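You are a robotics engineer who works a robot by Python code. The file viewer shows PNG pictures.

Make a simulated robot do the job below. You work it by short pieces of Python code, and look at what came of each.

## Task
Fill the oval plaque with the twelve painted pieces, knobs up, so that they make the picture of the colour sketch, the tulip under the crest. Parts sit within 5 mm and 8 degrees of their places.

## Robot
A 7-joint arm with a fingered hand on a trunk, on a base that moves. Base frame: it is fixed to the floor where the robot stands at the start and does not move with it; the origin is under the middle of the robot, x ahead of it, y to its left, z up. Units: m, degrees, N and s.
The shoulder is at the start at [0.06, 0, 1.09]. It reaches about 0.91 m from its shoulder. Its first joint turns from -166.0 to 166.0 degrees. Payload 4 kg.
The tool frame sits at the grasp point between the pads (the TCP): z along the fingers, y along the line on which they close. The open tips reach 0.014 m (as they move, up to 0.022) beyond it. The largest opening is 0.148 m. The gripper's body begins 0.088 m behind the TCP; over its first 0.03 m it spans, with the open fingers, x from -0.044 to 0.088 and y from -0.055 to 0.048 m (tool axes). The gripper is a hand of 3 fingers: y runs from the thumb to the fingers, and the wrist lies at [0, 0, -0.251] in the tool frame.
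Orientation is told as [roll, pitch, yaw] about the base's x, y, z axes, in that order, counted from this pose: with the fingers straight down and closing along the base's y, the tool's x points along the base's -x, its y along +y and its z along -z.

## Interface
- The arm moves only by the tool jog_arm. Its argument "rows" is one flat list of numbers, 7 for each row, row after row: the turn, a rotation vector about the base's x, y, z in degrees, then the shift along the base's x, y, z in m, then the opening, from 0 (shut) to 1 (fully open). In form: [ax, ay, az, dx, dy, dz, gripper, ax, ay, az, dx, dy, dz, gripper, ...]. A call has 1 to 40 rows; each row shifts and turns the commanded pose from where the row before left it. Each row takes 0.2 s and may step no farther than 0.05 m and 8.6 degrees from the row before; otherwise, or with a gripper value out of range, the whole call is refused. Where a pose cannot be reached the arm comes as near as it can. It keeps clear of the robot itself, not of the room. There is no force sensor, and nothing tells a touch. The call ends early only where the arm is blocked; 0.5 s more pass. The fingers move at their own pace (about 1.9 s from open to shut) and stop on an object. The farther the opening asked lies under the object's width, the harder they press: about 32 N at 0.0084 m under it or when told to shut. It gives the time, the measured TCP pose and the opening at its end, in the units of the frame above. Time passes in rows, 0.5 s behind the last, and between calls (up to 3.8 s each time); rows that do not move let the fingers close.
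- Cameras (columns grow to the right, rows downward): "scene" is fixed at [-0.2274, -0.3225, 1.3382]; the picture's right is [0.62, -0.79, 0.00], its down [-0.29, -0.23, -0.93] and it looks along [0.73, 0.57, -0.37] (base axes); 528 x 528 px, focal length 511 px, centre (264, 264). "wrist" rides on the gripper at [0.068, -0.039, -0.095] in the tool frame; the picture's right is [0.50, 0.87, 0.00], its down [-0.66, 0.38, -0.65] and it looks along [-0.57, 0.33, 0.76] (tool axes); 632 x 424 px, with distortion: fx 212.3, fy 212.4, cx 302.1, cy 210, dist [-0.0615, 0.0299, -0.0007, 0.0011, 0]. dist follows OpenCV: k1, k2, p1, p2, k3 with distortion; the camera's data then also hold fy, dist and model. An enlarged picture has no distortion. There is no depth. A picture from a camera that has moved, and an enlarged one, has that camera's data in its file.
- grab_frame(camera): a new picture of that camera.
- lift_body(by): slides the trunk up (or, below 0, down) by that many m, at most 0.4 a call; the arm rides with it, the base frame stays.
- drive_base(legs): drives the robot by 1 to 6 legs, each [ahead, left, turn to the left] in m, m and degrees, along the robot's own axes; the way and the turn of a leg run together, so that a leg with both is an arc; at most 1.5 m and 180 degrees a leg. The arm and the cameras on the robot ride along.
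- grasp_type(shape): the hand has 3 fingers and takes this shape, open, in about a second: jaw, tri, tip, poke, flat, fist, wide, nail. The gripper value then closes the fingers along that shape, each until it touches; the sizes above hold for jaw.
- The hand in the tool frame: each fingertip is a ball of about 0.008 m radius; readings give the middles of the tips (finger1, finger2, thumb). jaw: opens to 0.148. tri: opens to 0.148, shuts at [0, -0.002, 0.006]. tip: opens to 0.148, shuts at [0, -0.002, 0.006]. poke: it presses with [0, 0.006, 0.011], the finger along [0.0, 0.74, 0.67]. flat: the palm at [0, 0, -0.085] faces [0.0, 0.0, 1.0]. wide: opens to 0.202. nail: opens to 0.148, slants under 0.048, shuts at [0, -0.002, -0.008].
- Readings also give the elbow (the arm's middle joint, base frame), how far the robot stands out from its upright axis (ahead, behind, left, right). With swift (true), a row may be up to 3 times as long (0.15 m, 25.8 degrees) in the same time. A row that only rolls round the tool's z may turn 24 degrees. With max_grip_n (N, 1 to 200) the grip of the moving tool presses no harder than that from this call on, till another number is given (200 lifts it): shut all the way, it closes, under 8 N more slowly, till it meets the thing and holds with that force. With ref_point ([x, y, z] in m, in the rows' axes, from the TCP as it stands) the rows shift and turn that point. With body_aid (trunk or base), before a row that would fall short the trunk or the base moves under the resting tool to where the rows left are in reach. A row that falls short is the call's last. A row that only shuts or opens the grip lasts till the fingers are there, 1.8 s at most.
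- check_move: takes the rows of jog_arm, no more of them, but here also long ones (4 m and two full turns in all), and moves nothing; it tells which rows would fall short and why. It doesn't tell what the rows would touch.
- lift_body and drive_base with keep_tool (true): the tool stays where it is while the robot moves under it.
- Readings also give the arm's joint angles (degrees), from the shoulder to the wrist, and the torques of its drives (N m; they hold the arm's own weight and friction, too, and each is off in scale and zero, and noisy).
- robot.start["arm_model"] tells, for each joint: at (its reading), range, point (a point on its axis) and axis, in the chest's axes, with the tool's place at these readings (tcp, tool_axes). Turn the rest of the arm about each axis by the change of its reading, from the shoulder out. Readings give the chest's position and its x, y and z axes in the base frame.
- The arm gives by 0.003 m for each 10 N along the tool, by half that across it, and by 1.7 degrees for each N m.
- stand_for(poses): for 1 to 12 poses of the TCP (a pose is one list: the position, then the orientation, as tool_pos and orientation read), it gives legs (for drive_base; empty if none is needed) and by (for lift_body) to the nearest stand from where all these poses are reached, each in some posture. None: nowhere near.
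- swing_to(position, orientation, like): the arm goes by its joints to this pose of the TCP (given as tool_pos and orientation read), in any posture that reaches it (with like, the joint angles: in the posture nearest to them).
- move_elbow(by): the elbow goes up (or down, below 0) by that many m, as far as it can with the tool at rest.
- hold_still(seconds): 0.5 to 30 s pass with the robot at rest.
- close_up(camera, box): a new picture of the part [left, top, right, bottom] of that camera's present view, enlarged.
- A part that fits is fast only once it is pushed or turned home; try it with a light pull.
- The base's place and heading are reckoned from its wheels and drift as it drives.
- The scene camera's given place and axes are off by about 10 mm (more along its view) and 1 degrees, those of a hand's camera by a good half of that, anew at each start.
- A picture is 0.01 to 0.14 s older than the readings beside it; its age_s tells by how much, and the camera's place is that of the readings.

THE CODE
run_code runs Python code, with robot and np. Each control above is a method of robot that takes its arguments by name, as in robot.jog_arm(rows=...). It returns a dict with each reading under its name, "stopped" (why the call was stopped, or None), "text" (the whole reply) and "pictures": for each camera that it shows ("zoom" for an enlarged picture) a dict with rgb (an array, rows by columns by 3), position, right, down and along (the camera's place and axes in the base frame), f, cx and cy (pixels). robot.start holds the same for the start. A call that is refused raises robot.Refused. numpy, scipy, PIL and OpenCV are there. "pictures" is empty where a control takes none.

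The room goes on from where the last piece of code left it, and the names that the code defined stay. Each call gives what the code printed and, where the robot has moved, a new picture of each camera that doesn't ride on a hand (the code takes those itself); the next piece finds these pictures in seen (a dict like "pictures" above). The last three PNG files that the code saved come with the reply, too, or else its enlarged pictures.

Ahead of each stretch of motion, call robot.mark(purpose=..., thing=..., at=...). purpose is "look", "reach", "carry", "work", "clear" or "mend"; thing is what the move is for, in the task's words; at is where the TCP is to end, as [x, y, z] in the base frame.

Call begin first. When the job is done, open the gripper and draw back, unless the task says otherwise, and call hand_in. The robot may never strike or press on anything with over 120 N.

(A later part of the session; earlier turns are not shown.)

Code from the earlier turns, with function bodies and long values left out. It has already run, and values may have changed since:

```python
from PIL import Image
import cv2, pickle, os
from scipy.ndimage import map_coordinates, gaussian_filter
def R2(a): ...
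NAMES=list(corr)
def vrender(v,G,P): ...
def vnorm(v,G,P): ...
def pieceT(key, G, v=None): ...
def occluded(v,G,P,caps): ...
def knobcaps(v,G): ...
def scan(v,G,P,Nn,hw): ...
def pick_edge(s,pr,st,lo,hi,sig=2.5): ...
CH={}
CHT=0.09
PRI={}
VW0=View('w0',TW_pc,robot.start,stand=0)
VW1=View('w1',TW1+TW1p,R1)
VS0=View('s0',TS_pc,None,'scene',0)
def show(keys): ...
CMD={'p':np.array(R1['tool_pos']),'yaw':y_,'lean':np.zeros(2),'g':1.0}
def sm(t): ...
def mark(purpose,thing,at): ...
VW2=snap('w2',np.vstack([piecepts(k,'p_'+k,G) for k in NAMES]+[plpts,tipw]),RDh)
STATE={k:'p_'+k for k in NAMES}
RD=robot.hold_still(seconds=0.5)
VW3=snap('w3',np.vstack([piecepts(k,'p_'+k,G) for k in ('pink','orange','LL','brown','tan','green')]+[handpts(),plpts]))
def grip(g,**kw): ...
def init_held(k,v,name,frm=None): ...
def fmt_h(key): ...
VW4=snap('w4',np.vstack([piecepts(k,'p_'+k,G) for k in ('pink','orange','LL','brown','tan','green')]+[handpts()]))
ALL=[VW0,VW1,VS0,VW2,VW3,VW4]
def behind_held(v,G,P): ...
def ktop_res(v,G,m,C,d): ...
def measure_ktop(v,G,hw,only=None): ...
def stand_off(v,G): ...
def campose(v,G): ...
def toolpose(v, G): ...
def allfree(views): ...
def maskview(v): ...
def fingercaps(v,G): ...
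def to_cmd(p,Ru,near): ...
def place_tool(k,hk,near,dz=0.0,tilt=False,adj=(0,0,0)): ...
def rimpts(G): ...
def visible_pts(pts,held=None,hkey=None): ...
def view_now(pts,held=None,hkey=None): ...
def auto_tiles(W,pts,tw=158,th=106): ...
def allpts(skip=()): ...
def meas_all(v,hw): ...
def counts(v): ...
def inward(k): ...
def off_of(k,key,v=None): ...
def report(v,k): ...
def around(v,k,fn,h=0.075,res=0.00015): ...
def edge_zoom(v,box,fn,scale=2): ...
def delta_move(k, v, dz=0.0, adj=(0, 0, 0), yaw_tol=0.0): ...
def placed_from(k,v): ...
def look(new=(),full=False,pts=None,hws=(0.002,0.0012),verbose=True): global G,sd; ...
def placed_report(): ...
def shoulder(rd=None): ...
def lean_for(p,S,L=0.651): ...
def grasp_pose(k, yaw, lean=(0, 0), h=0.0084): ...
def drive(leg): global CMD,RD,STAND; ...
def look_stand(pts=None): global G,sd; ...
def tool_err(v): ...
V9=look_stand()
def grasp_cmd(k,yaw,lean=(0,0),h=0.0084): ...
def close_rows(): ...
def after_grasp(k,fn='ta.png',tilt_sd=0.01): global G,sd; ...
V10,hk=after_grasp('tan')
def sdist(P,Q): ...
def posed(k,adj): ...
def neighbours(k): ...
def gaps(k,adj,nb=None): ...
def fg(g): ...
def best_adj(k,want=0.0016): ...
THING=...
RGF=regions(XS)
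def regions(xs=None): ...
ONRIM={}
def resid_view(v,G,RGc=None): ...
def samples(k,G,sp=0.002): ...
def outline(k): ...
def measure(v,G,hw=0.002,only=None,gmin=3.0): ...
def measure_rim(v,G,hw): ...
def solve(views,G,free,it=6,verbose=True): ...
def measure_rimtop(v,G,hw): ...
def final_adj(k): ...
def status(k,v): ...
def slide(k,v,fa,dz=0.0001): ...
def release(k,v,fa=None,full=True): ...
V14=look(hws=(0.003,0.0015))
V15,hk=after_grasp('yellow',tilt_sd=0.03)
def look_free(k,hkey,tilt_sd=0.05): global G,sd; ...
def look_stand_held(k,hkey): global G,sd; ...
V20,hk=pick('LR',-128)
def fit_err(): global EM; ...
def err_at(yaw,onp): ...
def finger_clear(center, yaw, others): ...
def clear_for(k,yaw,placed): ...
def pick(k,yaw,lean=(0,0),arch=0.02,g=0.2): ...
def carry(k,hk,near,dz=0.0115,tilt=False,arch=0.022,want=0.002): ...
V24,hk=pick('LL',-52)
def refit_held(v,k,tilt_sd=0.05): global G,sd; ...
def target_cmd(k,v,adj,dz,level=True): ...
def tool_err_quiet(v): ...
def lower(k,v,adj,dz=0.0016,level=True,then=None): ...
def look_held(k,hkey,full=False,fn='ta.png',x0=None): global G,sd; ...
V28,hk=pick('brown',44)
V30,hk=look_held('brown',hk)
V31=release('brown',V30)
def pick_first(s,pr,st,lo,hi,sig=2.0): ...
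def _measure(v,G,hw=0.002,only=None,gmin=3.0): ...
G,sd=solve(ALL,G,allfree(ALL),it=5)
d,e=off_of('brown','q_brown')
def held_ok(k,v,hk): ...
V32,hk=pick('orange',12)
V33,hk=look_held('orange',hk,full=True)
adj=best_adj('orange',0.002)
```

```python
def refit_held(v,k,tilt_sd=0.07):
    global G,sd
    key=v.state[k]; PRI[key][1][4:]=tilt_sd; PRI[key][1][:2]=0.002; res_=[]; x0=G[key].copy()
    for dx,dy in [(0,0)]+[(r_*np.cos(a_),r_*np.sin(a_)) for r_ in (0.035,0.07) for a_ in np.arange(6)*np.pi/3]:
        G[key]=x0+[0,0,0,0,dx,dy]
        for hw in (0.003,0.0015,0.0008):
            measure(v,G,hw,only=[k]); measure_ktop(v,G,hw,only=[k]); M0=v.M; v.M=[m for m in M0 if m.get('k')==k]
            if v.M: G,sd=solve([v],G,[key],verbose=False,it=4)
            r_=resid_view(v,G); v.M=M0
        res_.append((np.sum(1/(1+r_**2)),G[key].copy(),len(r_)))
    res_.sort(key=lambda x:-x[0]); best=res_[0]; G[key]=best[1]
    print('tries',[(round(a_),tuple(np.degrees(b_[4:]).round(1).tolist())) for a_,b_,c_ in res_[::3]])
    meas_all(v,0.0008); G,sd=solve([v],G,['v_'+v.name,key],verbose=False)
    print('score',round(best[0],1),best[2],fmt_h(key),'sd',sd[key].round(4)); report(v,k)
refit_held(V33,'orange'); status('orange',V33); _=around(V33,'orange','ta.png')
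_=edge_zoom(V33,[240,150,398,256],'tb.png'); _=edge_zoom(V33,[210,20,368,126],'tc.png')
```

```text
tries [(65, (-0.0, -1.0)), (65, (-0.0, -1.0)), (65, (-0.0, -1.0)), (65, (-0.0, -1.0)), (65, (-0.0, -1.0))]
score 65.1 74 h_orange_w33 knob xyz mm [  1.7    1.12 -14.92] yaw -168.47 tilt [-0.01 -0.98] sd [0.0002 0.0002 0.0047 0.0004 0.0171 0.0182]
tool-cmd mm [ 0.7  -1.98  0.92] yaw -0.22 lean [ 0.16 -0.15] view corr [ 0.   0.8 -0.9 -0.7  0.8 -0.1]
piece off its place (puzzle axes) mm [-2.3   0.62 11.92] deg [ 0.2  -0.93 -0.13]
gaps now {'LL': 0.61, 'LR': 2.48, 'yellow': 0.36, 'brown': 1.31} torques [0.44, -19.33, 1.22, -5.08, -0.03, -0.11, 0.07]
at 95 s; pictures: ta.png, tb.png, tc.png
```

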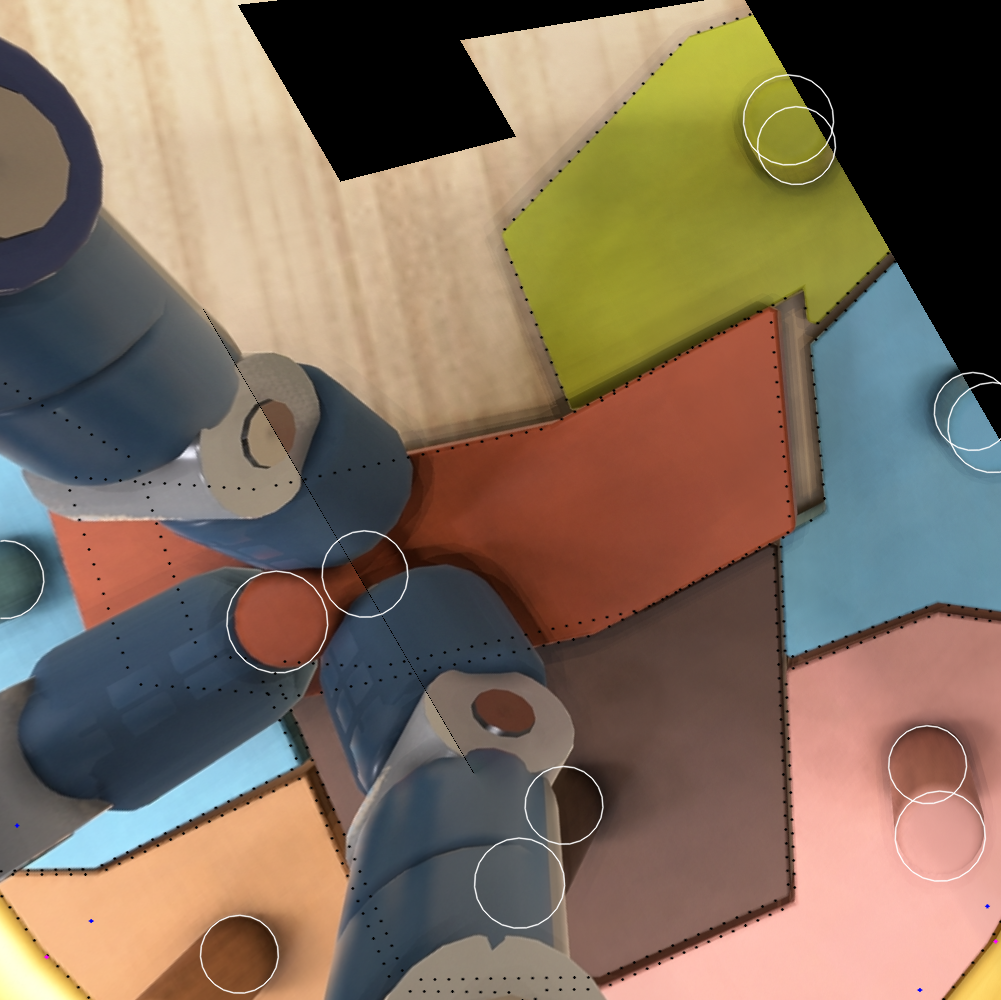

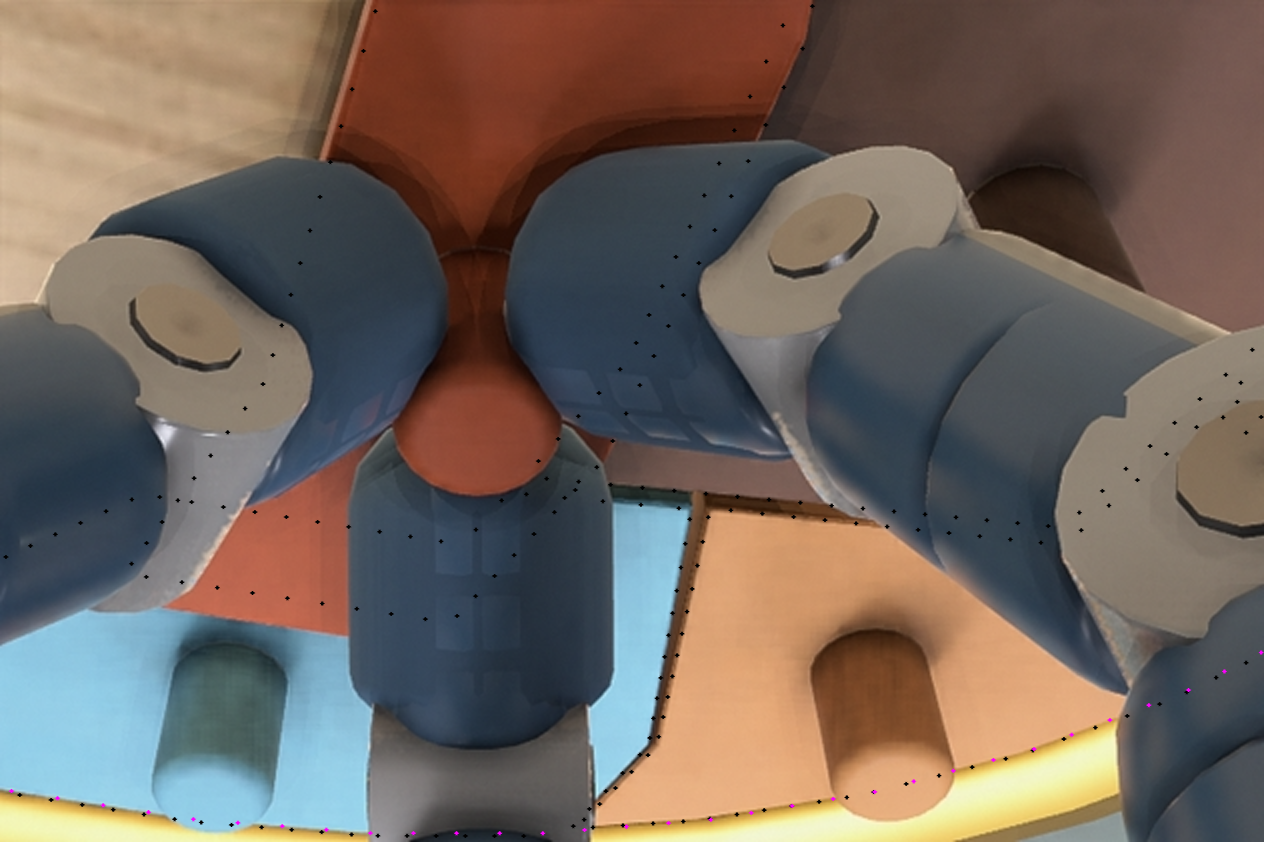

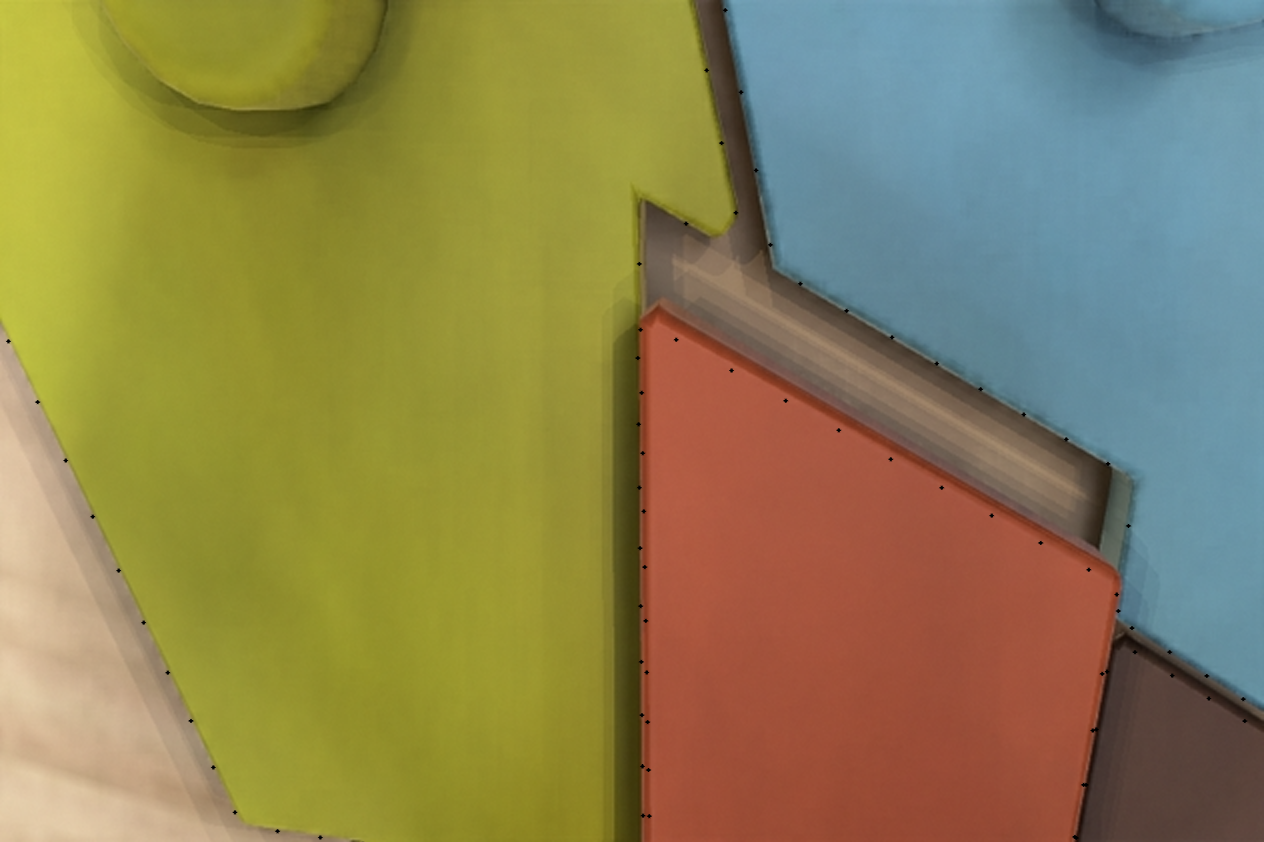

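```python
def piece_render(v,k,box,res=0.0001):
    R,t=pieceT(v.state[k],G,v); X_,Y_=np.meshgrid(np.arange(box[0],box[1],res),np.arange(box[3],box[2],-res))
    im=vrender(v,G,np.dstack([X_,Y_,0*X_])@R.T+t)
    for p in samples(k,G)[:,:2]: cv2.circle(im,(int((p[0]-box[0])/res*16),int((box[3]-p[1])/res*16)),20,(255,255,255),-1,cv2.LINE_AA,4)
    cv2.putText(im,v.name,(3,14),0,0.5,(0,0,0),1); return im
bx=(-0.058,0.060,-0.050,0.002)
ims=[piece_render(v,'orange',bx,0.00016) for v in (VW1,VS0,VW2,V9,V10,V24,V28,V32)]
Image.fromarray(np.vstack([np.hstack(ims[i:i+2]) for i in (0,2,4,6)])).save('ta.png')
print((G['e_orange'].reshape(-1,2)*1000).round(2).tolist()); print((RGF['orange']*100.4).round(1).tolist())
```

```text
[[-0.29, 0.06], [0.55, -0.05], [0.41, 0.07], [0.41, 0.22], [-0.16, -0.03], [0.59, 0.03], [0.43, 0.15], [0.3, 0.05]]
[[-49.5, -6.5], [-46.5, -36.8], [-22.0, -43.8], [18.4, -43.8], [47.4, -35.7], [51.3, -4.7], [18.1, -14.4], [-21.7, -14.4]]
at 95 s; pictures: ta.png
```

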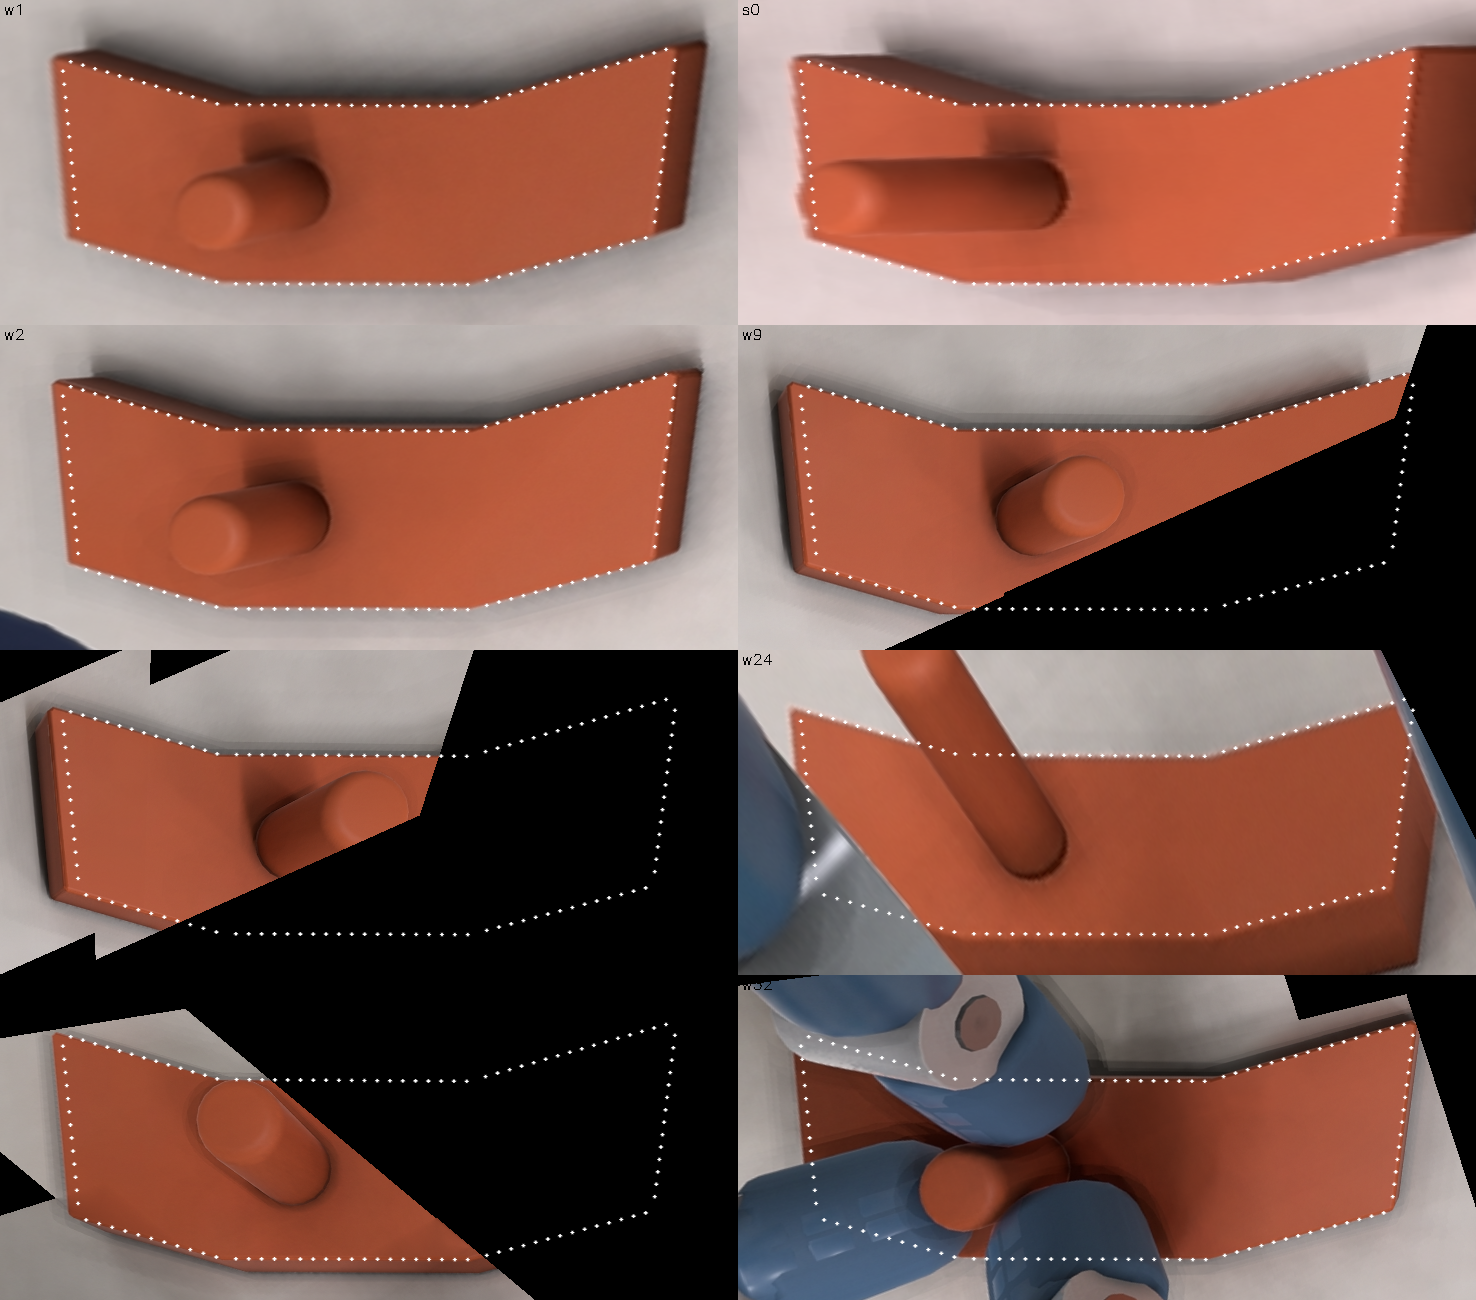

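```python
def edge_table(views,hw,names):
    acc={}
    for v in views:
        M0=list(v.M); measure(v,G,hw,only=[k for k in names if k in v.state and v.state[k][0]=='p'])
        M1=v.M
        for m in M1:
            if m['type'] in('top','bot') and m['k'] in names and m['key'][0]=='p':
                v.M=[m]; r_=resid_view(v,G)*m['sig']*1000
                for i,x,s_ in zip(m['i'],r_,m['sig']):
                    if s_<0.0008: acc.setdefault((m['k'],i),[]).append(x)
        v.M=M0
    return acc
SHEETV=[VW0,VW1,VS0,VW2,VW3,VW4,V9,V10,V14,V15,V20,V24,V28,V32]
acc=edge_table(SHEETV,0.0028,NAMES)
for k in NAMES:
    s_=''
    for i in range(len(RGF[k])):
        a_=np.array(acc.get((k,i),[])); s_+=' %d:%+.1f(%d)'%(i,np.median(a_),len(a_)) if len(a_) else ' %d:--'%i
        if len(a_)>5 and abs(np.median(a_))>0.5: G['e_'+k][2*i]+=np.median(a_)/1000; s_+='!'
    print(k,s_)
for k in NAMES: PRI['e_'+k]=(np.zeros_like(G['e_'+k]),np.c_[np.where(ONRIM[k],0.00015,0.0006),np.where(ONRIM[k],0.0001,0.0003)].ravel())
for hw in (0.0013,0.0009):
    for v in ALL: meas_all(v,hw)
    G,sd=solve(ALL,G,allfree(ALL),it=5)
for k in NAMES: print(k,(G['e_'+k].reshape(-1,2)[~ONRIM[k],0]*1000).round(2))
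show(['s','c']); placed_report()
def whole(v,k,res=0.00018):
    Q=RGF[k]*G['s'][0]; c=(Q.min(0)+Q.max(0))/2; return piece_render(v,k,(c[0]-0.062,c[0]+0.0621,c[1]-0.065,c[1]+0.0651),res)[:720,:688]
Image.fromarray(np.hstack([whole(VW1,'green'),whole(VW1,'red')])).save('ta.png')
Image.fromarray(np.hstack([whole(VW1,'UL'),whole(VW1,'UR')])).save('tb.png')
Image.fromarray(np.hstack([whole(V9,'stem'),whole(VW2,'orange')])).save('tc.png')
```

```text
UL  0:+0.0(195) 1:+0.0(196) 2:-0.1(56) 3:-- 4:-0.2(49) 5:-0.1(24) 6:-0.1(35) 7:-0.0(22) 8:+0.0(16) 9:-0.2(12) 10:-0.1(34) 11:-0.1(35) 12:+0.1(42) 13:+0.1(42) 14:+0.1(45) 15:+0.0(40) 16:-0.1(35)
UR  0:+0.0(39) 1:-0.1(55) 2:-0.0(48) 3:-0.0(82) 4:+0.1(79) 5:-- 6:-0.0(48) 7:-- 8:-0.1(98) 9:-0.0(169) 10:-0.0(96) 11:+0.0(104) 12:+0.0(64) 13:+0.0(42) 14:-0.0(35) 15:-0.0(35) 16:-0.1(37) 17:-0.2(12)
LL  0:-0.1(24) 1:-0.1(76) 2:+0.1(68) 3:-0.1(27) 4:-0.0(89) 5:-0.1(58) 6:+0.0(162) 7:-- 8:-0.0(45) 9:+0.0(54) 10:+0.0(52) 11:-0.0(33) 12:-0.1(29) 13:--
LR  0:+0.0(68) 1:-0.1(42) 2:-0.1(44) 3:+0.2(8) 4:-0.0(43) 5:-0.0(84) 6:-0.2(36) 7:+0.1(5) 8:-0.0(45) 9:-0.0(45) 10:-0.0(45) 11:-0.0(45) 12:--
red  0:-0.0(124) 1:+0.0(115) 2:+0.0(104) 3:+0.0(103) 4:+0.0(109) 5:+0.0(42) 6:+0.0(61) 7:+0.0(61) 8:+0.1(54)
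stem  0:-0.1(319) 1:-0.0(117) 2:+0.0(70) 3:+0.2(56) 4:+0.1(61)
green  0:-0.1(217) 1:+0.1(85) 2:+0.0(76) 3:-0.2(5) 4:-0.1(21) 5:+0.0(83) 6:-0.0(216) 7:-- 8:+0.0(47)
yellow  0:-0.0(155) 1:-0.1(106) 2:-0.0(58) 3:-- 4:-0.0(51) 5:-0.1(1) 6:+0.0(9) 7:+0.1(32) 8:-0.1(56) 9:--
orange  0:+1.9(85)! 1:-0.1(72) 2:-0.1(154) 3:-0.0(95) 4:+0.0(119) 5:-0.0(113) 6:-0.0(155) 7:+0.0(185)
brown  0:+0.0(171) 1:+0.1(145) 2:+0.2(112) 3:+0.0(136) 4:+0.2(10) 5:+0.1(51) 6:+0.1(32)
tan  0:+0.1(141) 1:+0.0(96) 2:-0.0(73) 3:+0.0(58) 4:+0.1(46) 5:-0.0(14) 6:+0.0(7) 7:-0.0(19) 8:-0.1(42) 9:-0.0(42) 10:-0.1(34)
pink  0:-0.1(68) 1:-0.1(76) 2:-0.1(155) 3:+0.0(105) 4:-0.1(28) 5:-0.0(115) 6:-- 7:-0.0(28) 8:+0.0(29) 9:-0.0(35) 10:-0.1(35) 11:-0.1(28) 12:-0.1(26) 13:+0.0(31) 14:-0.0(20)
w28 736 med 0.28 out 0.02 | w29 694 med 0.25 out 0.0 | w30 632 med 0.21 out 0.01 | w31 640 med 0.23 out 0.02 | w32 541 med 0.37 out 0.04 | w33 503 med 0.24 out 0.02 | 
w28 730 med 0.3 out 0.01 | w29 697 med 0.24 out 0.0 | w30 635 med 0.21 out 0.01 | w31 643 med 0.22 out 0.02 | w32 532 med 0.35 out 0.01 | w33 504 med 0.25 out 0.01 | 
UL [-0.25 -0.45 -0.3  -0.   -0.22 -0.38 -0.41 -0.25 -0.01]
UR [ 0.11 -0.52 -0.33 -0.44 -0.09 -0.   -0.3  -0.   -0.33 -0.46]
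LL [-0.16 -0.29 -0.45 -0.13 -0.39 -0.22 -0.21]
LR [-0.26 -0.18 -0.5  -0.26 -0.41 -0.21 -0.2 ]
red [0.75 0.77 0.3  0.62 0.81 0.58 0.71 0.51 0.37]
stem [ 0.92 -0.07  0.41  0.52 -0.18]
green [ 0.59  0.55 -0.16 -0.08 -0.45  0.42  0.47]
yellow [ 0.82  0.77 -0.26  0.   -0.04 -0.28  0.78  0.86]
orange [0.61 0.42 0.38 0.47 0.64 0.54 0.47 0.4 ]
brown [0.54 0.16 0.22 0.55 0.21 0.24 0.13]
tan [ 0.48 -0.47 -0.42  0.29  0.26]
pink [ 0.14  0.21 -0.27 -0.41 -0.32  0.04]
s [0.10039] +- [0.0001]
c [0.00085] +- [5.e-05]
   LL off mm [-0.64  0.43] deg -0.29 sd [0.0004 0.0004 0.0039]
   LR off mm [-0.57 -0.51] deg -0.32 sd [0.0005 0.0003 0.0038]
   yellow off mm [-0.51  0.13] deg 0.09 sd [0.0005 0.0005 0.0058]
   brown off mm [-0.25 -0.37] deg -0.2 sd [0.0006 0.0006 0.0084]
   tan off mm [-1.03  0.73] deg -1.37 sd [0.0004 0.0004 0.0043]
   pink off mm [-0.65 -0.25] deg -0.03 sd [0.0004 0.0003 0.0037]
at 95 s; pictures: ta.png, tb.png, tc.png
```

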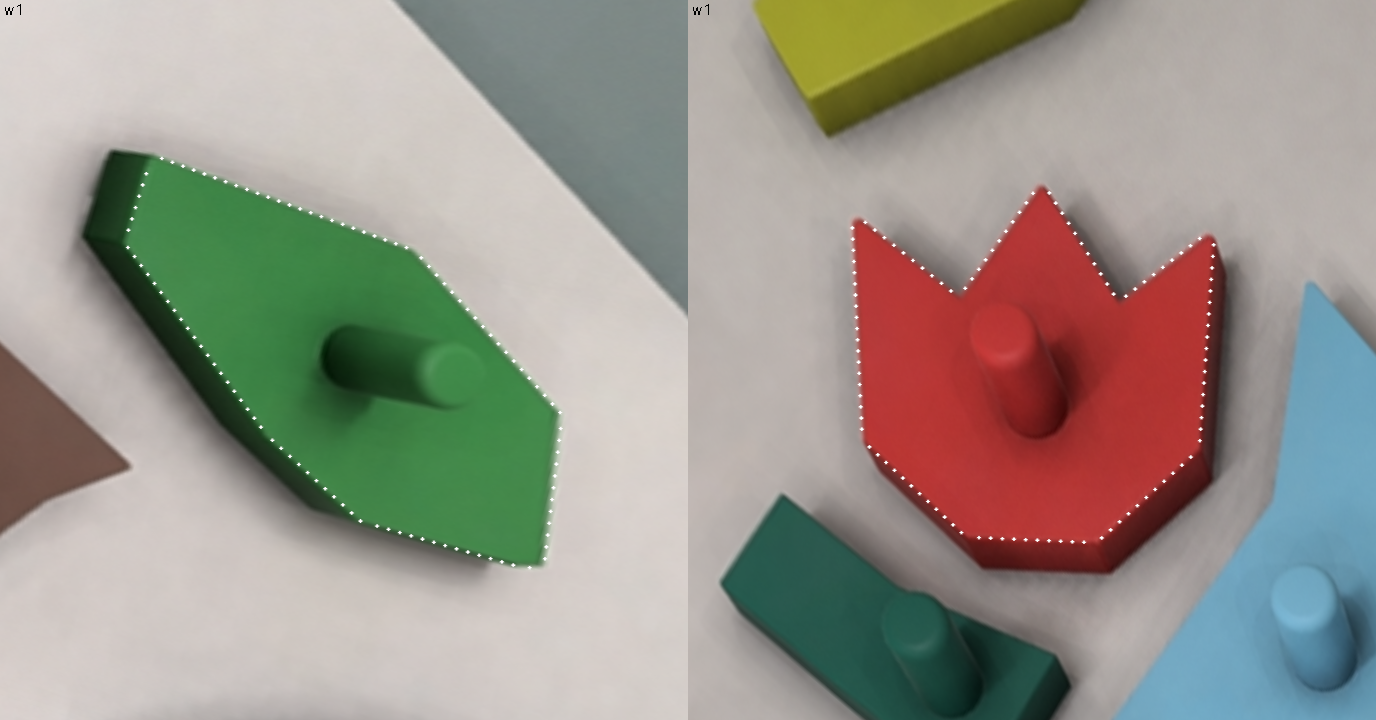

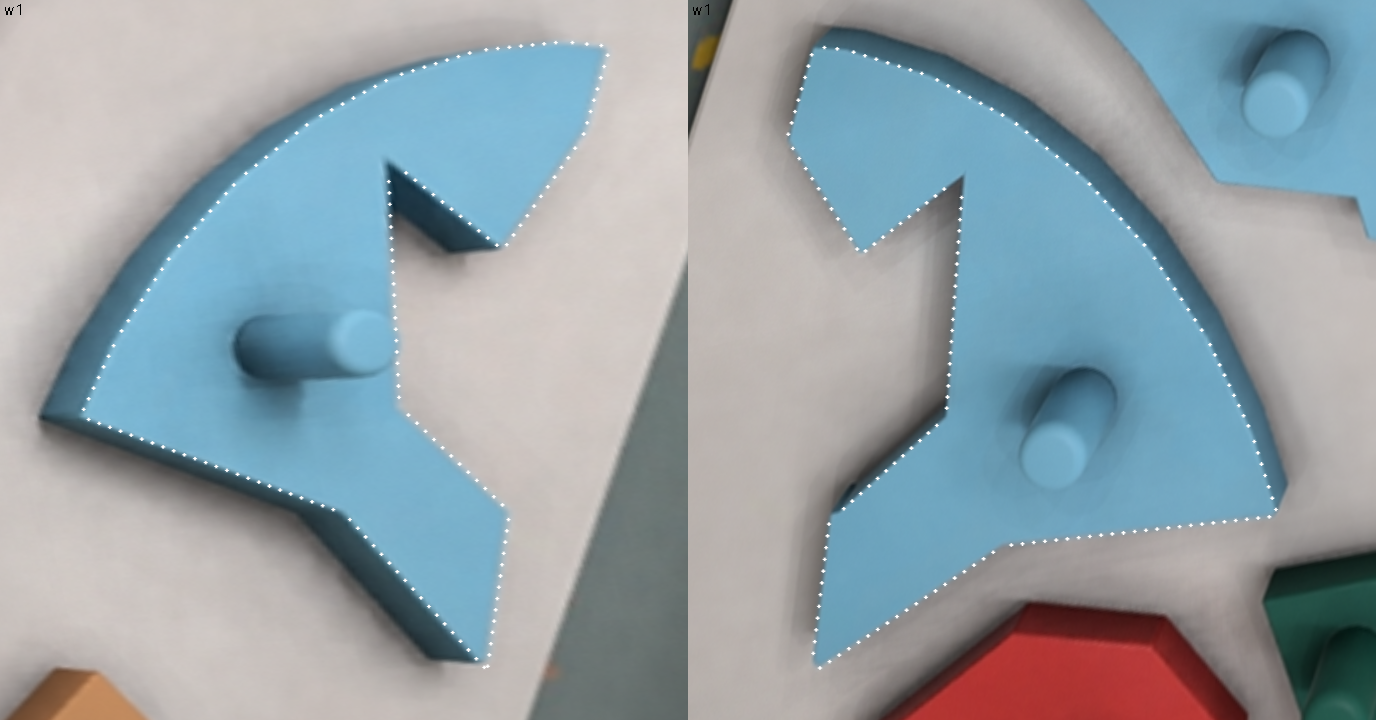

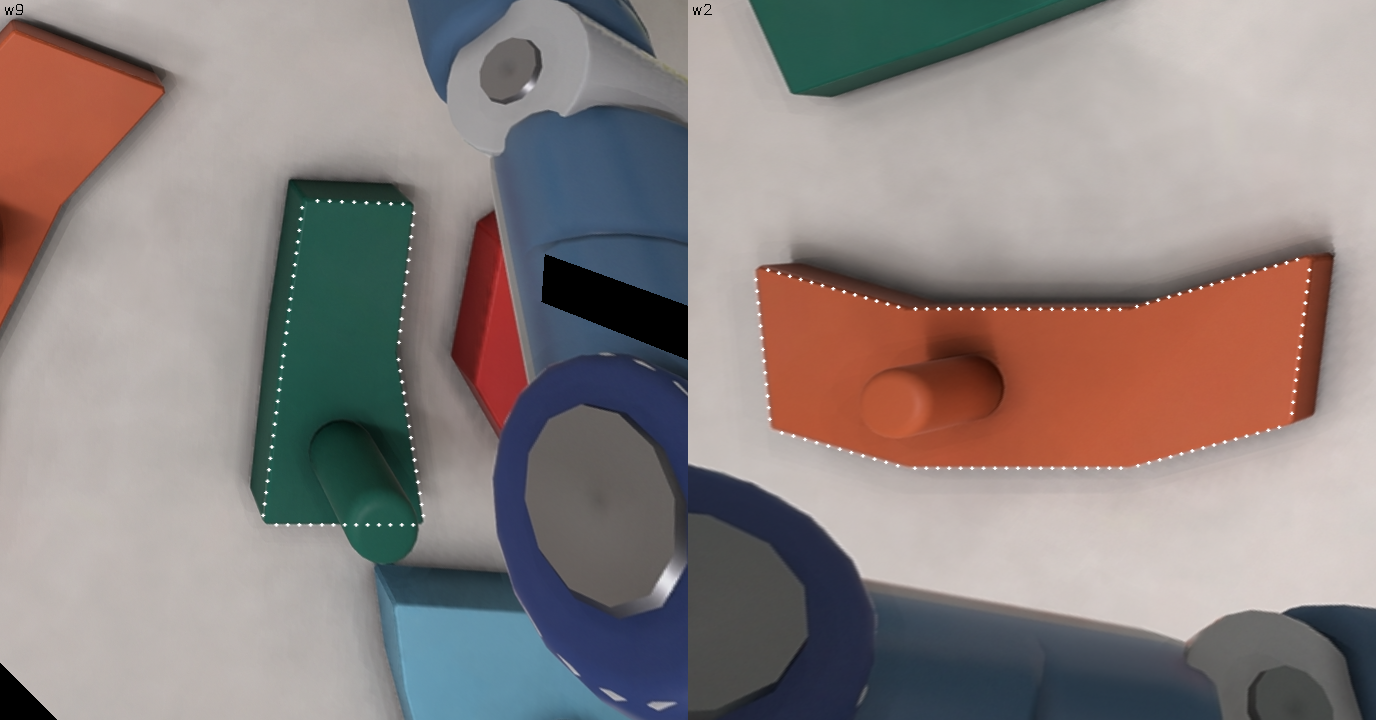

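```python
def fingercaps(v,G):
    if v.kind!='wrist': return []
    Rt,pt=toolpose(v,G); caps=[]
    for tip in v.rd['fingertips']:
        tip=np.array(tip); r_=np.linalg.norm(tip[:2]); d=tip[:2]/r_; e=r_-0.0117; o=np.array([-0.001,0,0])
        J=[np.r_[d*(r_+0.003),0.0035],np.r_[d*(0.025+0.92*e),-0.008],np.r_[d*(0.029+0.88*e),-0.012],np.r_[d*(0.044+0.55*e),-0.043],np.r_[d*0.033,-0.10]]
        for a_,b_,rr in zip(J[:-1],J[1:],(0.0108,0.0105,0.0095,0.012)): caps.append((pt+Rt@(a_+o),pt+Rt@(b_+o),rr))
    return caps
refit_held(V33,'orange'); status('orange',V33); _=around(V33,'orange','ta.png')
adj=best_adj('orange',0.002); print(adj*1000,fg(gaps('orange',adj))); fa=final_adj('orange')
Image.fromarray(cv2.resize(maskview(V33)[100:330,120:480],None,fx=3,fy=3)).save('tb.png')
```

```text
tries [(66, (-0.1, -1.0)), (66, (-0.1, -1.0)), (64, (-0.8, 1.3)), (64, (-0.8, 1.3)), (64, (-0.8, 1.3))]
score 66.0 74 h_orange_w33 knob xyz mm [  1.67   1.13 -14.88] yaw -168.69 tilt [-0.14 -0.96] sd [0.0002 0.0002 0.0047 0.0004 0.0169 0.0186]
tool-cmd mm [ 0.72 -1.98  0.93] yaw -0.22 lean [ 0.16 -0.15] view corr [-0.   0.9 -0.8 -0.7  0.8 -0.1]
piece off its place (puzzle axes) mm [-3.28  0.57 11.97] deg [ 0.07 -0.91 -0.44]
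gaps now {'LL': -1.07, 'LR': 2.53, 'yellow': 0.21, 'brown': 1.14} torques [0.44, -19.33, 1.22, -5.08, -0.03, -0.11, 0.07]
[-0.64873601  0.25384965 -6.82644324] {'LL': 1.52, 'LR': 1.58, 'yellow': 1.21, 'brown': 1.51}
final adj mm [-0.07 -0.52] deg 0.13 {'LL': 0.68, 'LR': 0.92, 'yellow': 0.95, 'brown': 0.84} future {'stem': 1.76, 'green': 1.76}
at 95 s; pictures: ta.png, tb.png
```

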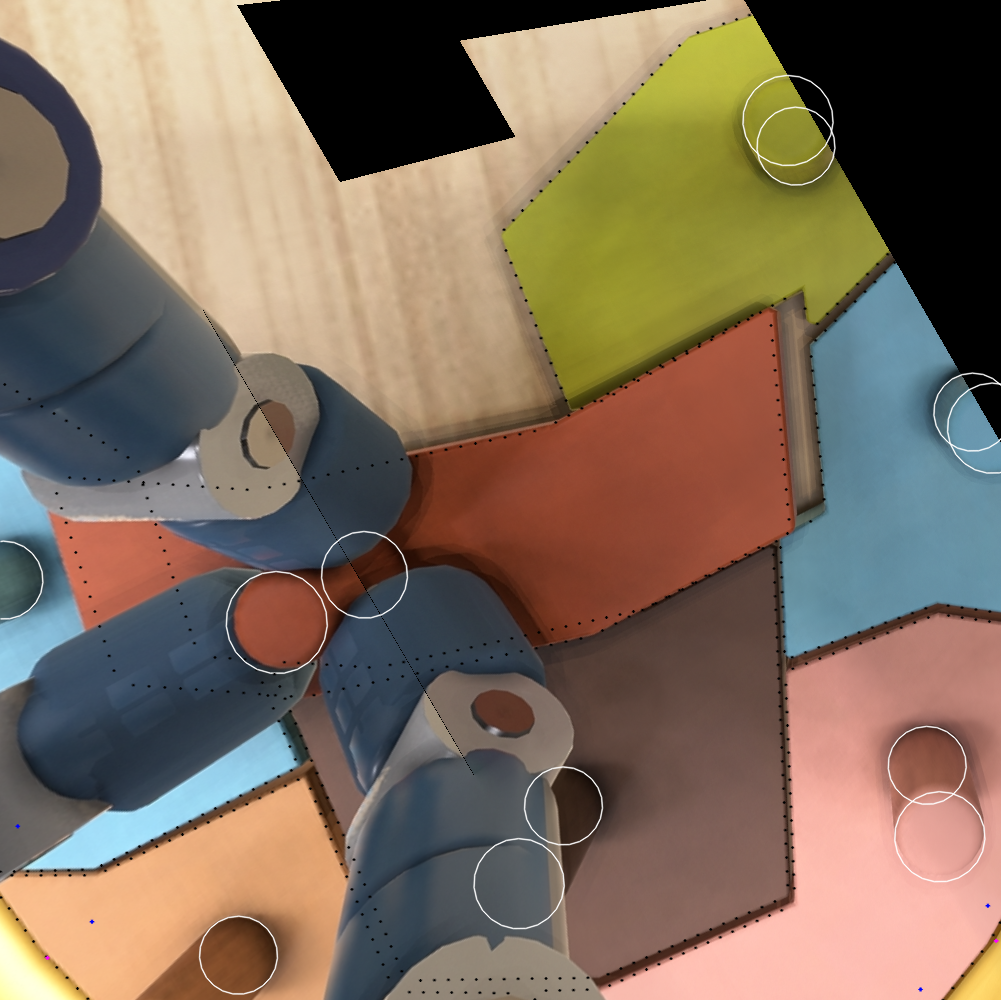

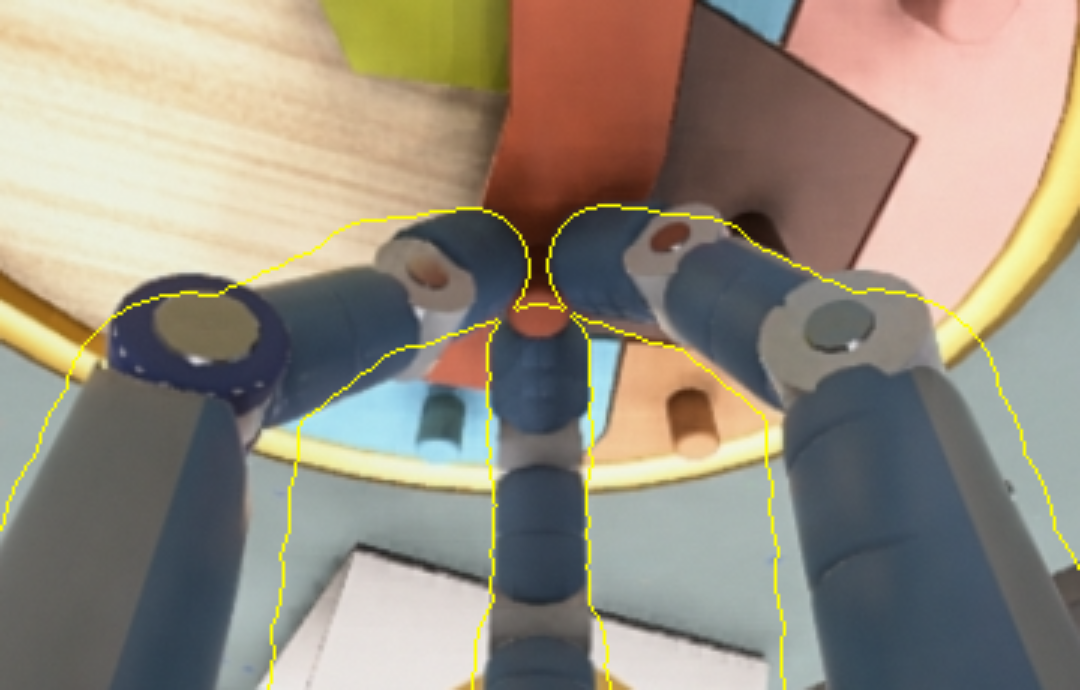

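```python
key=V33.state['orange']; x_a=G[key].copy(); G[key]=x_a+[0,0,0,0,0,0.04]
for hw in (0.002,0.0012,0.0008):
    measure(V33,G,hw,only=['orange']); measure_ktop(V33,G,hw); G,sd=solve([V33],G,[key],verbose=False)
print(fmt_h(key)); report(V33,'orange'); status('orange',V33)
M0=V33.M
for m in M0:
    if m.get('k')=='orange':
        V33.M=[m]; r_=resid_view(V33,G)*m['sig']*1000
        print(m['type'],{int(i):(round(float(np.median(r_[m['i']==i])),2),int((m['i']==i).sum())) for i in set(m['i'])} if 'i' in m else r_.round(2))
V33.M=M0
Image.fromarray(piece_render(V33,'orange',bx,0.00009)).save('ta.png')
```

```text
h_orange_w33 knob xyz mm [  1.53   1.1  -14.15] yaw -168.69 tilt [-0.85  1.29]
tool-cmd mm [ 0.72 -1.98  0.93] yaw -0.22 lean [ 0.16 -0.15] view corr [-0.   0.9 -0.8 -0.7  0.8 -0.1]
piece off its place (puzzle axes) mm [-3.14  0.58 12.7 ] deg [-0.63  1.33 -0.43]
gaps now {'LL': -0.93, 'LR': 2.51, 'yellow': 0.24, 'brown': 1.19} torques [0.44, -19.33, 1.22, -5.08, -0.03, -0.11, 0.07]
top {0: (0.22, 7), 2: (0.02, 4), 3: (0.15, 14), 5: (0.12, 16)}
bot {4: (0.02, 14), 6: (-0.06, 9)}
ktop [ 0.    0.08  0.01  0.02 -0.01 -0.05 -0.03 -0.05 -0.04 -0.06 -0.03 -0.05
 -0.02 -0.03  0.01  0.04  0.02]
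at 95 s; pictures: ta.png
```

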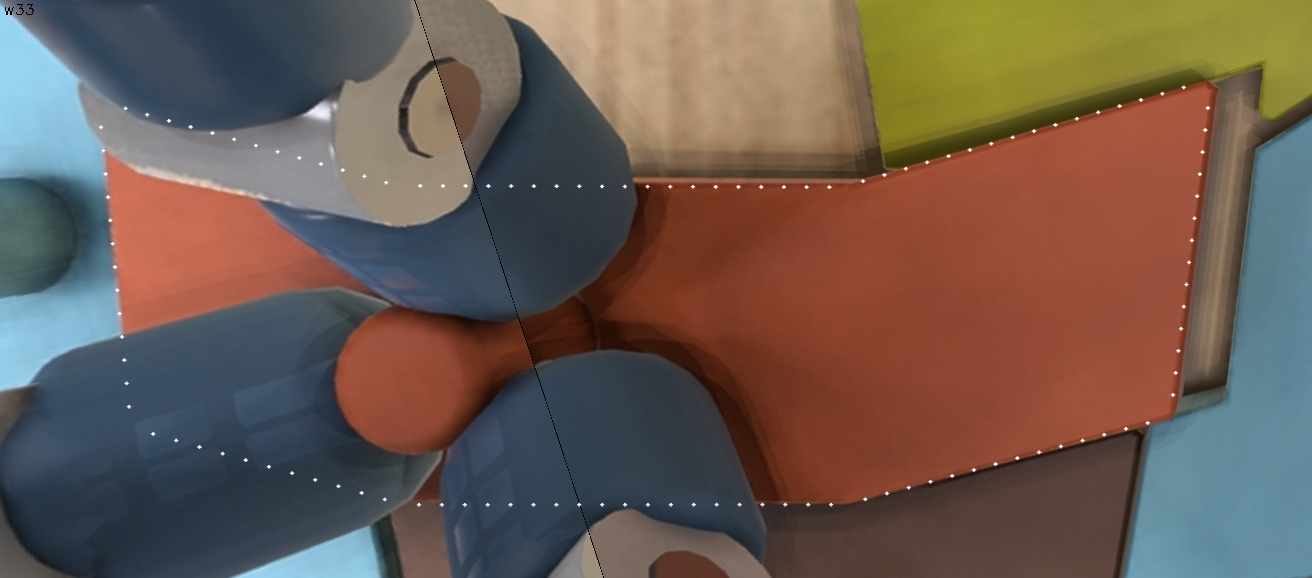

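```python
fa=np.array([-0.0004,-0.0004,np.radians(-0.05)])
lower('orange',V33,adj,dz=0.0014,then=fa)
V34,hk=look_held('orange',hk)
```

```text
delta mm [  0.85  -2.04 -11.26] deg 0.03 lean [-0.73 -1.28]
t 96.7 rows 9 stopped None pos [0.4523, 0.4454, 0.8286] err mm [-0.7 -3.  -0.9] yaw 113.91 dyaw -0.09 dlean [ 0.16 -0.17] grip 0.0089 J [-14.2, 51.2, 24.5, 86.9, -28.0, 47.7, -130.3]
   tips [[0.0087, 0.0064, 0.0048], [-0.0105, 0.0061, 0.0053], [-0.0004, -0.0093, 0.0051]] chest [0.0831, -0.0053, 1.0884]
tries [(56, (-0.8, 0.9)), (56, (-0.8, 0.9)), (56, (-0.8, 0.9)), (56, (-0.8, 0.9)), (56, (-0.8, 0.9))]
score 56.1 64 h_orange_w34 knob xyz mm [  1.8    1.32 -14.24] yaw -169.32 tilt [-0.8   0.89] sd [0.0004 0.0003 0.0048 0.0004 0.0158 0.0075]
tool-cmd mm [ 0.24 -2.5   0.17] yaw -0.1 lean [ 0.16 -0.16] view corr [-1.2 -1.5  0.2 -1.6 -0.7 -0.9]
piece off its place (puzzle axes) mm [-0.55 -1.25  0.54] deg [ 0.07 -0.39 -0.56]
{'LL': 57, 'LR': 38, 'yellow': 46, 'orange': 64, 'brown': 23, 'tan': 61, 'pink': 109, 'rim': 80}
gaps now {'LL': 0.18, 'LR': -0.06, 'yellow': 1.0, 'brown': -0.11} torques [0.08, -19.34, 1.16, -4.97, 0.02, -0.08, 0.06]
at 97 s; pictures: scene, ta.png
```

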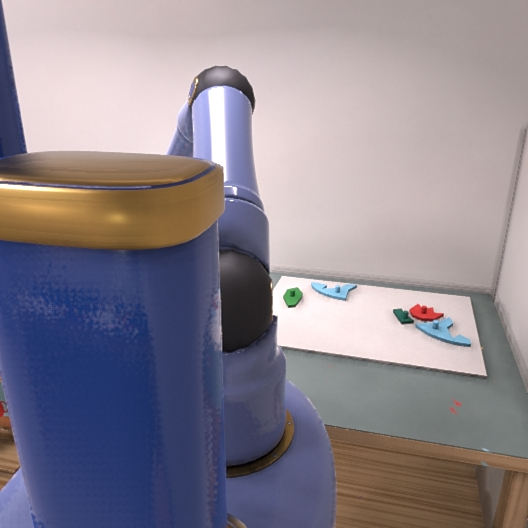

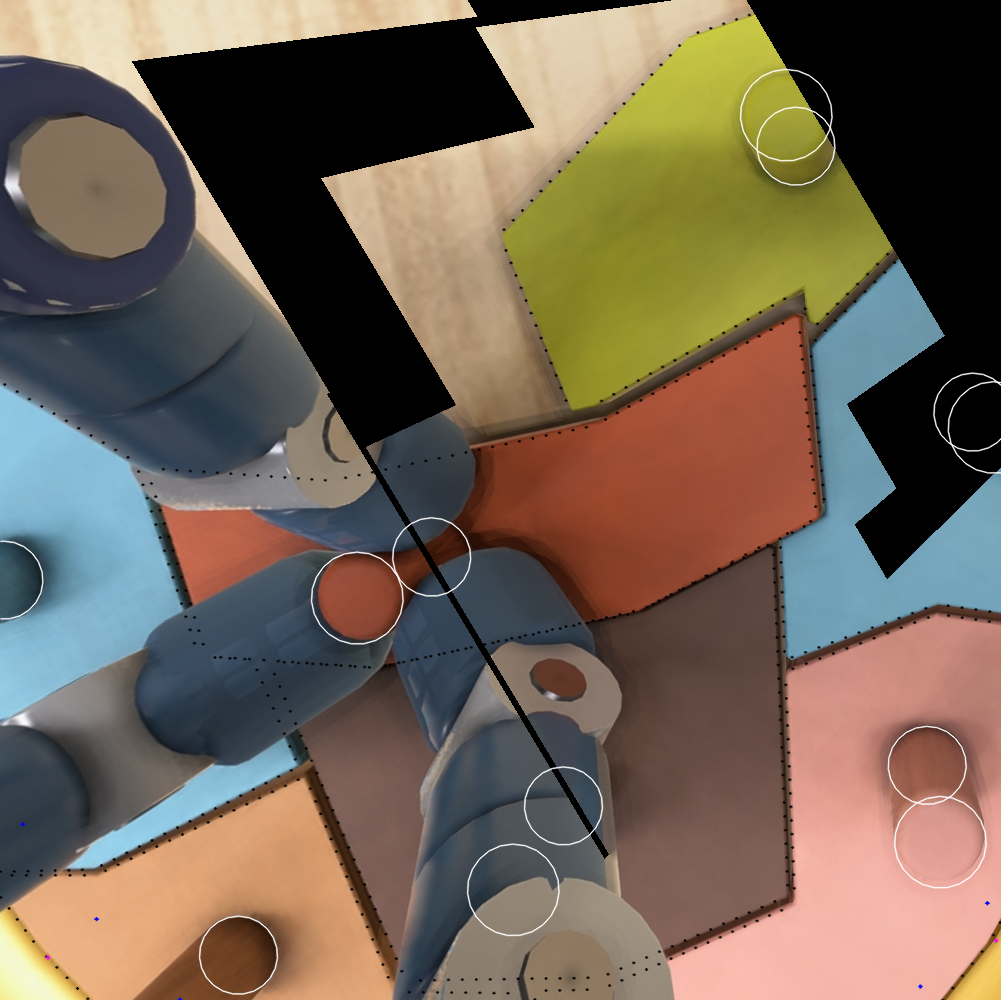

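```python
def recheck(v,names,thr=0.00035):
    # has a placed neighbour been nudged? give it a new pose if so
    global G,sd
    for k in names:
        old=STATE[k]
        if sum(len(m['xy']) for m in v.M if m.get('k')==k)<25: continue
        new='q_%s_%s'%(k,v.name); kn=G['k_'+k]; G[new]=G[old].copy(); v.state[k]=new
        PRI[new]=(G[old].copy(),np.array([0.002,0.002,0.015]))
        for hw in (0.0012,0.0008): measure(v,G,hw,only=[k]); measure_ktop(v,G,0.0008); G,sd=solve([v],G,[new],verbose=False)
        Q=outline(k); mv=np.linalg.norm((Q@R2(G[new][2]).T+G[new][:2])-(Q@R2(G[old][2]).T+G[old][:2]),axis=1)
        print('   recheck',k,'moved mm mean',round(mv.mean()*1000,2),'max',round(mv.max()*1000,2),end=' ')
        if mv.mean()>thr: STATE[k]=new; print('-> new pose')
        else: v.state[k]=old; measure(v,G,0.0008,only=[k]); measure_ktop(v,G,0.0008); print()
def release(k,v,fa=None):
    global G,sd
    mark('clear',THING[k],CMD['p']+[0,0,0.03]); grip(0.2)
    placed_from(k,v)
    if fa is not None:
        th_=G['pl'][2]+fa[2]; kb=R2(G['pl'][2])@(G['k_'+k]+fa[:2])+G['pl'][:2]; G['q_'+k]=np.r_[kb-R2(th_)@G['k_'+k],th_]; PRI['q_'+k]=(G['q_'+k].copy(),np.array([0.01,0.01,0.1]))
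    v2=look([k],full=False,hws=(0.0016,0.0012))
    d,e=off_of(k,STATE[k]); recheck(v2,[a for a,b in gaps(k,(d[0],d[1],e[2])).items() if a!='rim' and b<0.0007])
    G,sd=solve(ALL,G,allfree(ALL),it=4); tool_err(v2); placed_report()
    d,e=off_of(k,STATE[k]); print('gaps',fg(gaps(k,(d[0],d[1],e[2])))); around(v2,k,'ta.png'); fit_err(); return v2
V35=release('orange',V34)
adj=best_adj('stem',0.002); print(adj*1000,fg(gaps('stem',adj))); fa=final_adj('stem')
```

```text
t 98.1 rows 1 stopped None pos [0.4524, 0.4455, 0.8286] err mm [-0.6 -2.9 -0.9] yaw 113.91 dyaw -0.09 dlean [ 0.16 -0.17] grip 0.0303 J [-14.2, 51.2, 24.5, 86.9, -28.0, 47.7, -130.4]
   tips [[0.0192, 0.0121, 0.0057], [-0.019, 0.0112, 0.0052], [-0.0007, -0.0223, 0.0062]] chest [0.0831, -0.0053, 1.0884]
w35 610 med 0.42 out 0.01 | 
{'LL': 113, 'LR': 54, 'yellow': 46, 'orange': 103, 'brown': 51, 'tan': 74, 'pink': 101, 'rim': 68}
   recheck LL moved mm mean 0.13 max 0.18 
   recheck LR moved mm mean 0.3 max 0.46 
   recheck brown moved mm mean 0.39 max 0.55 -> new pose
w30 635 med 0.22 out 0.01 | w31 643 med 0.23 out 0.02 | w32 532 med 0.35 out 0.01 | w33 518 med 0.25 out 0.01 | w34 478 med 0.3 out 0.0 | w35 609 med 0.32 out 0.0 | 
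tool-cmd mm [ 0.05 -2.5   0.25] yaw -0.12 lean [ 0.17 -0.14] view corr [-1.  -1.4  0.1 -1.4 -0.5 -0.8]
   LL off mm [-0.62  0.39] deg -0.29 sd [0.0004 0.0004 0.0039]
   LR off mm [-0.56 -0.56] deg -0.28 sd [0.0005 0.0003 0.0038]
   yellow off mm [-0.48  0.11] deg 0.12 sd [0.0005 0.0005 0.0058]
   orange off mm [-0.47 -0.98] deg -0.79 sd [0.0005 0.0005 0.0064]
   brown off mm [-0.41 -0.73] deg -0.39 sd [0.0005 0.0006 0.0068]
   tan off mm [-0.99  0.7 ] deg -1.36 sd [0.0004 0.0004 0.0043]
   pink off mm [-0.63 -0.24] deg -0.01 sd [0.0004 0.0003 0.0037]
gaps {'LL': 0.63, 'LR': 0.04, 'yellow': 0.89, 'brown': 0.48}
error model mm [ 0.92 -0.01  0.35 -2.42 -0.54 -1.93 -1.2  -0.04  0.04 -0.15] z 0.57 yaw -0.19 rms 0.0005
[-0.77659863 -0.13079656  4.15187784] {'yellow': 1.88, 'orange': 2.0}
final adj mm [ 0.28 -0.4 ] deg -0.17 {'yellow': 0.78, 'orange': 1.85} future {'UL': 1.3, 'UR': 0.97, 'red': 1.96, 'green': 1.43}
at 98 s; pictures: scene, ta.png
```

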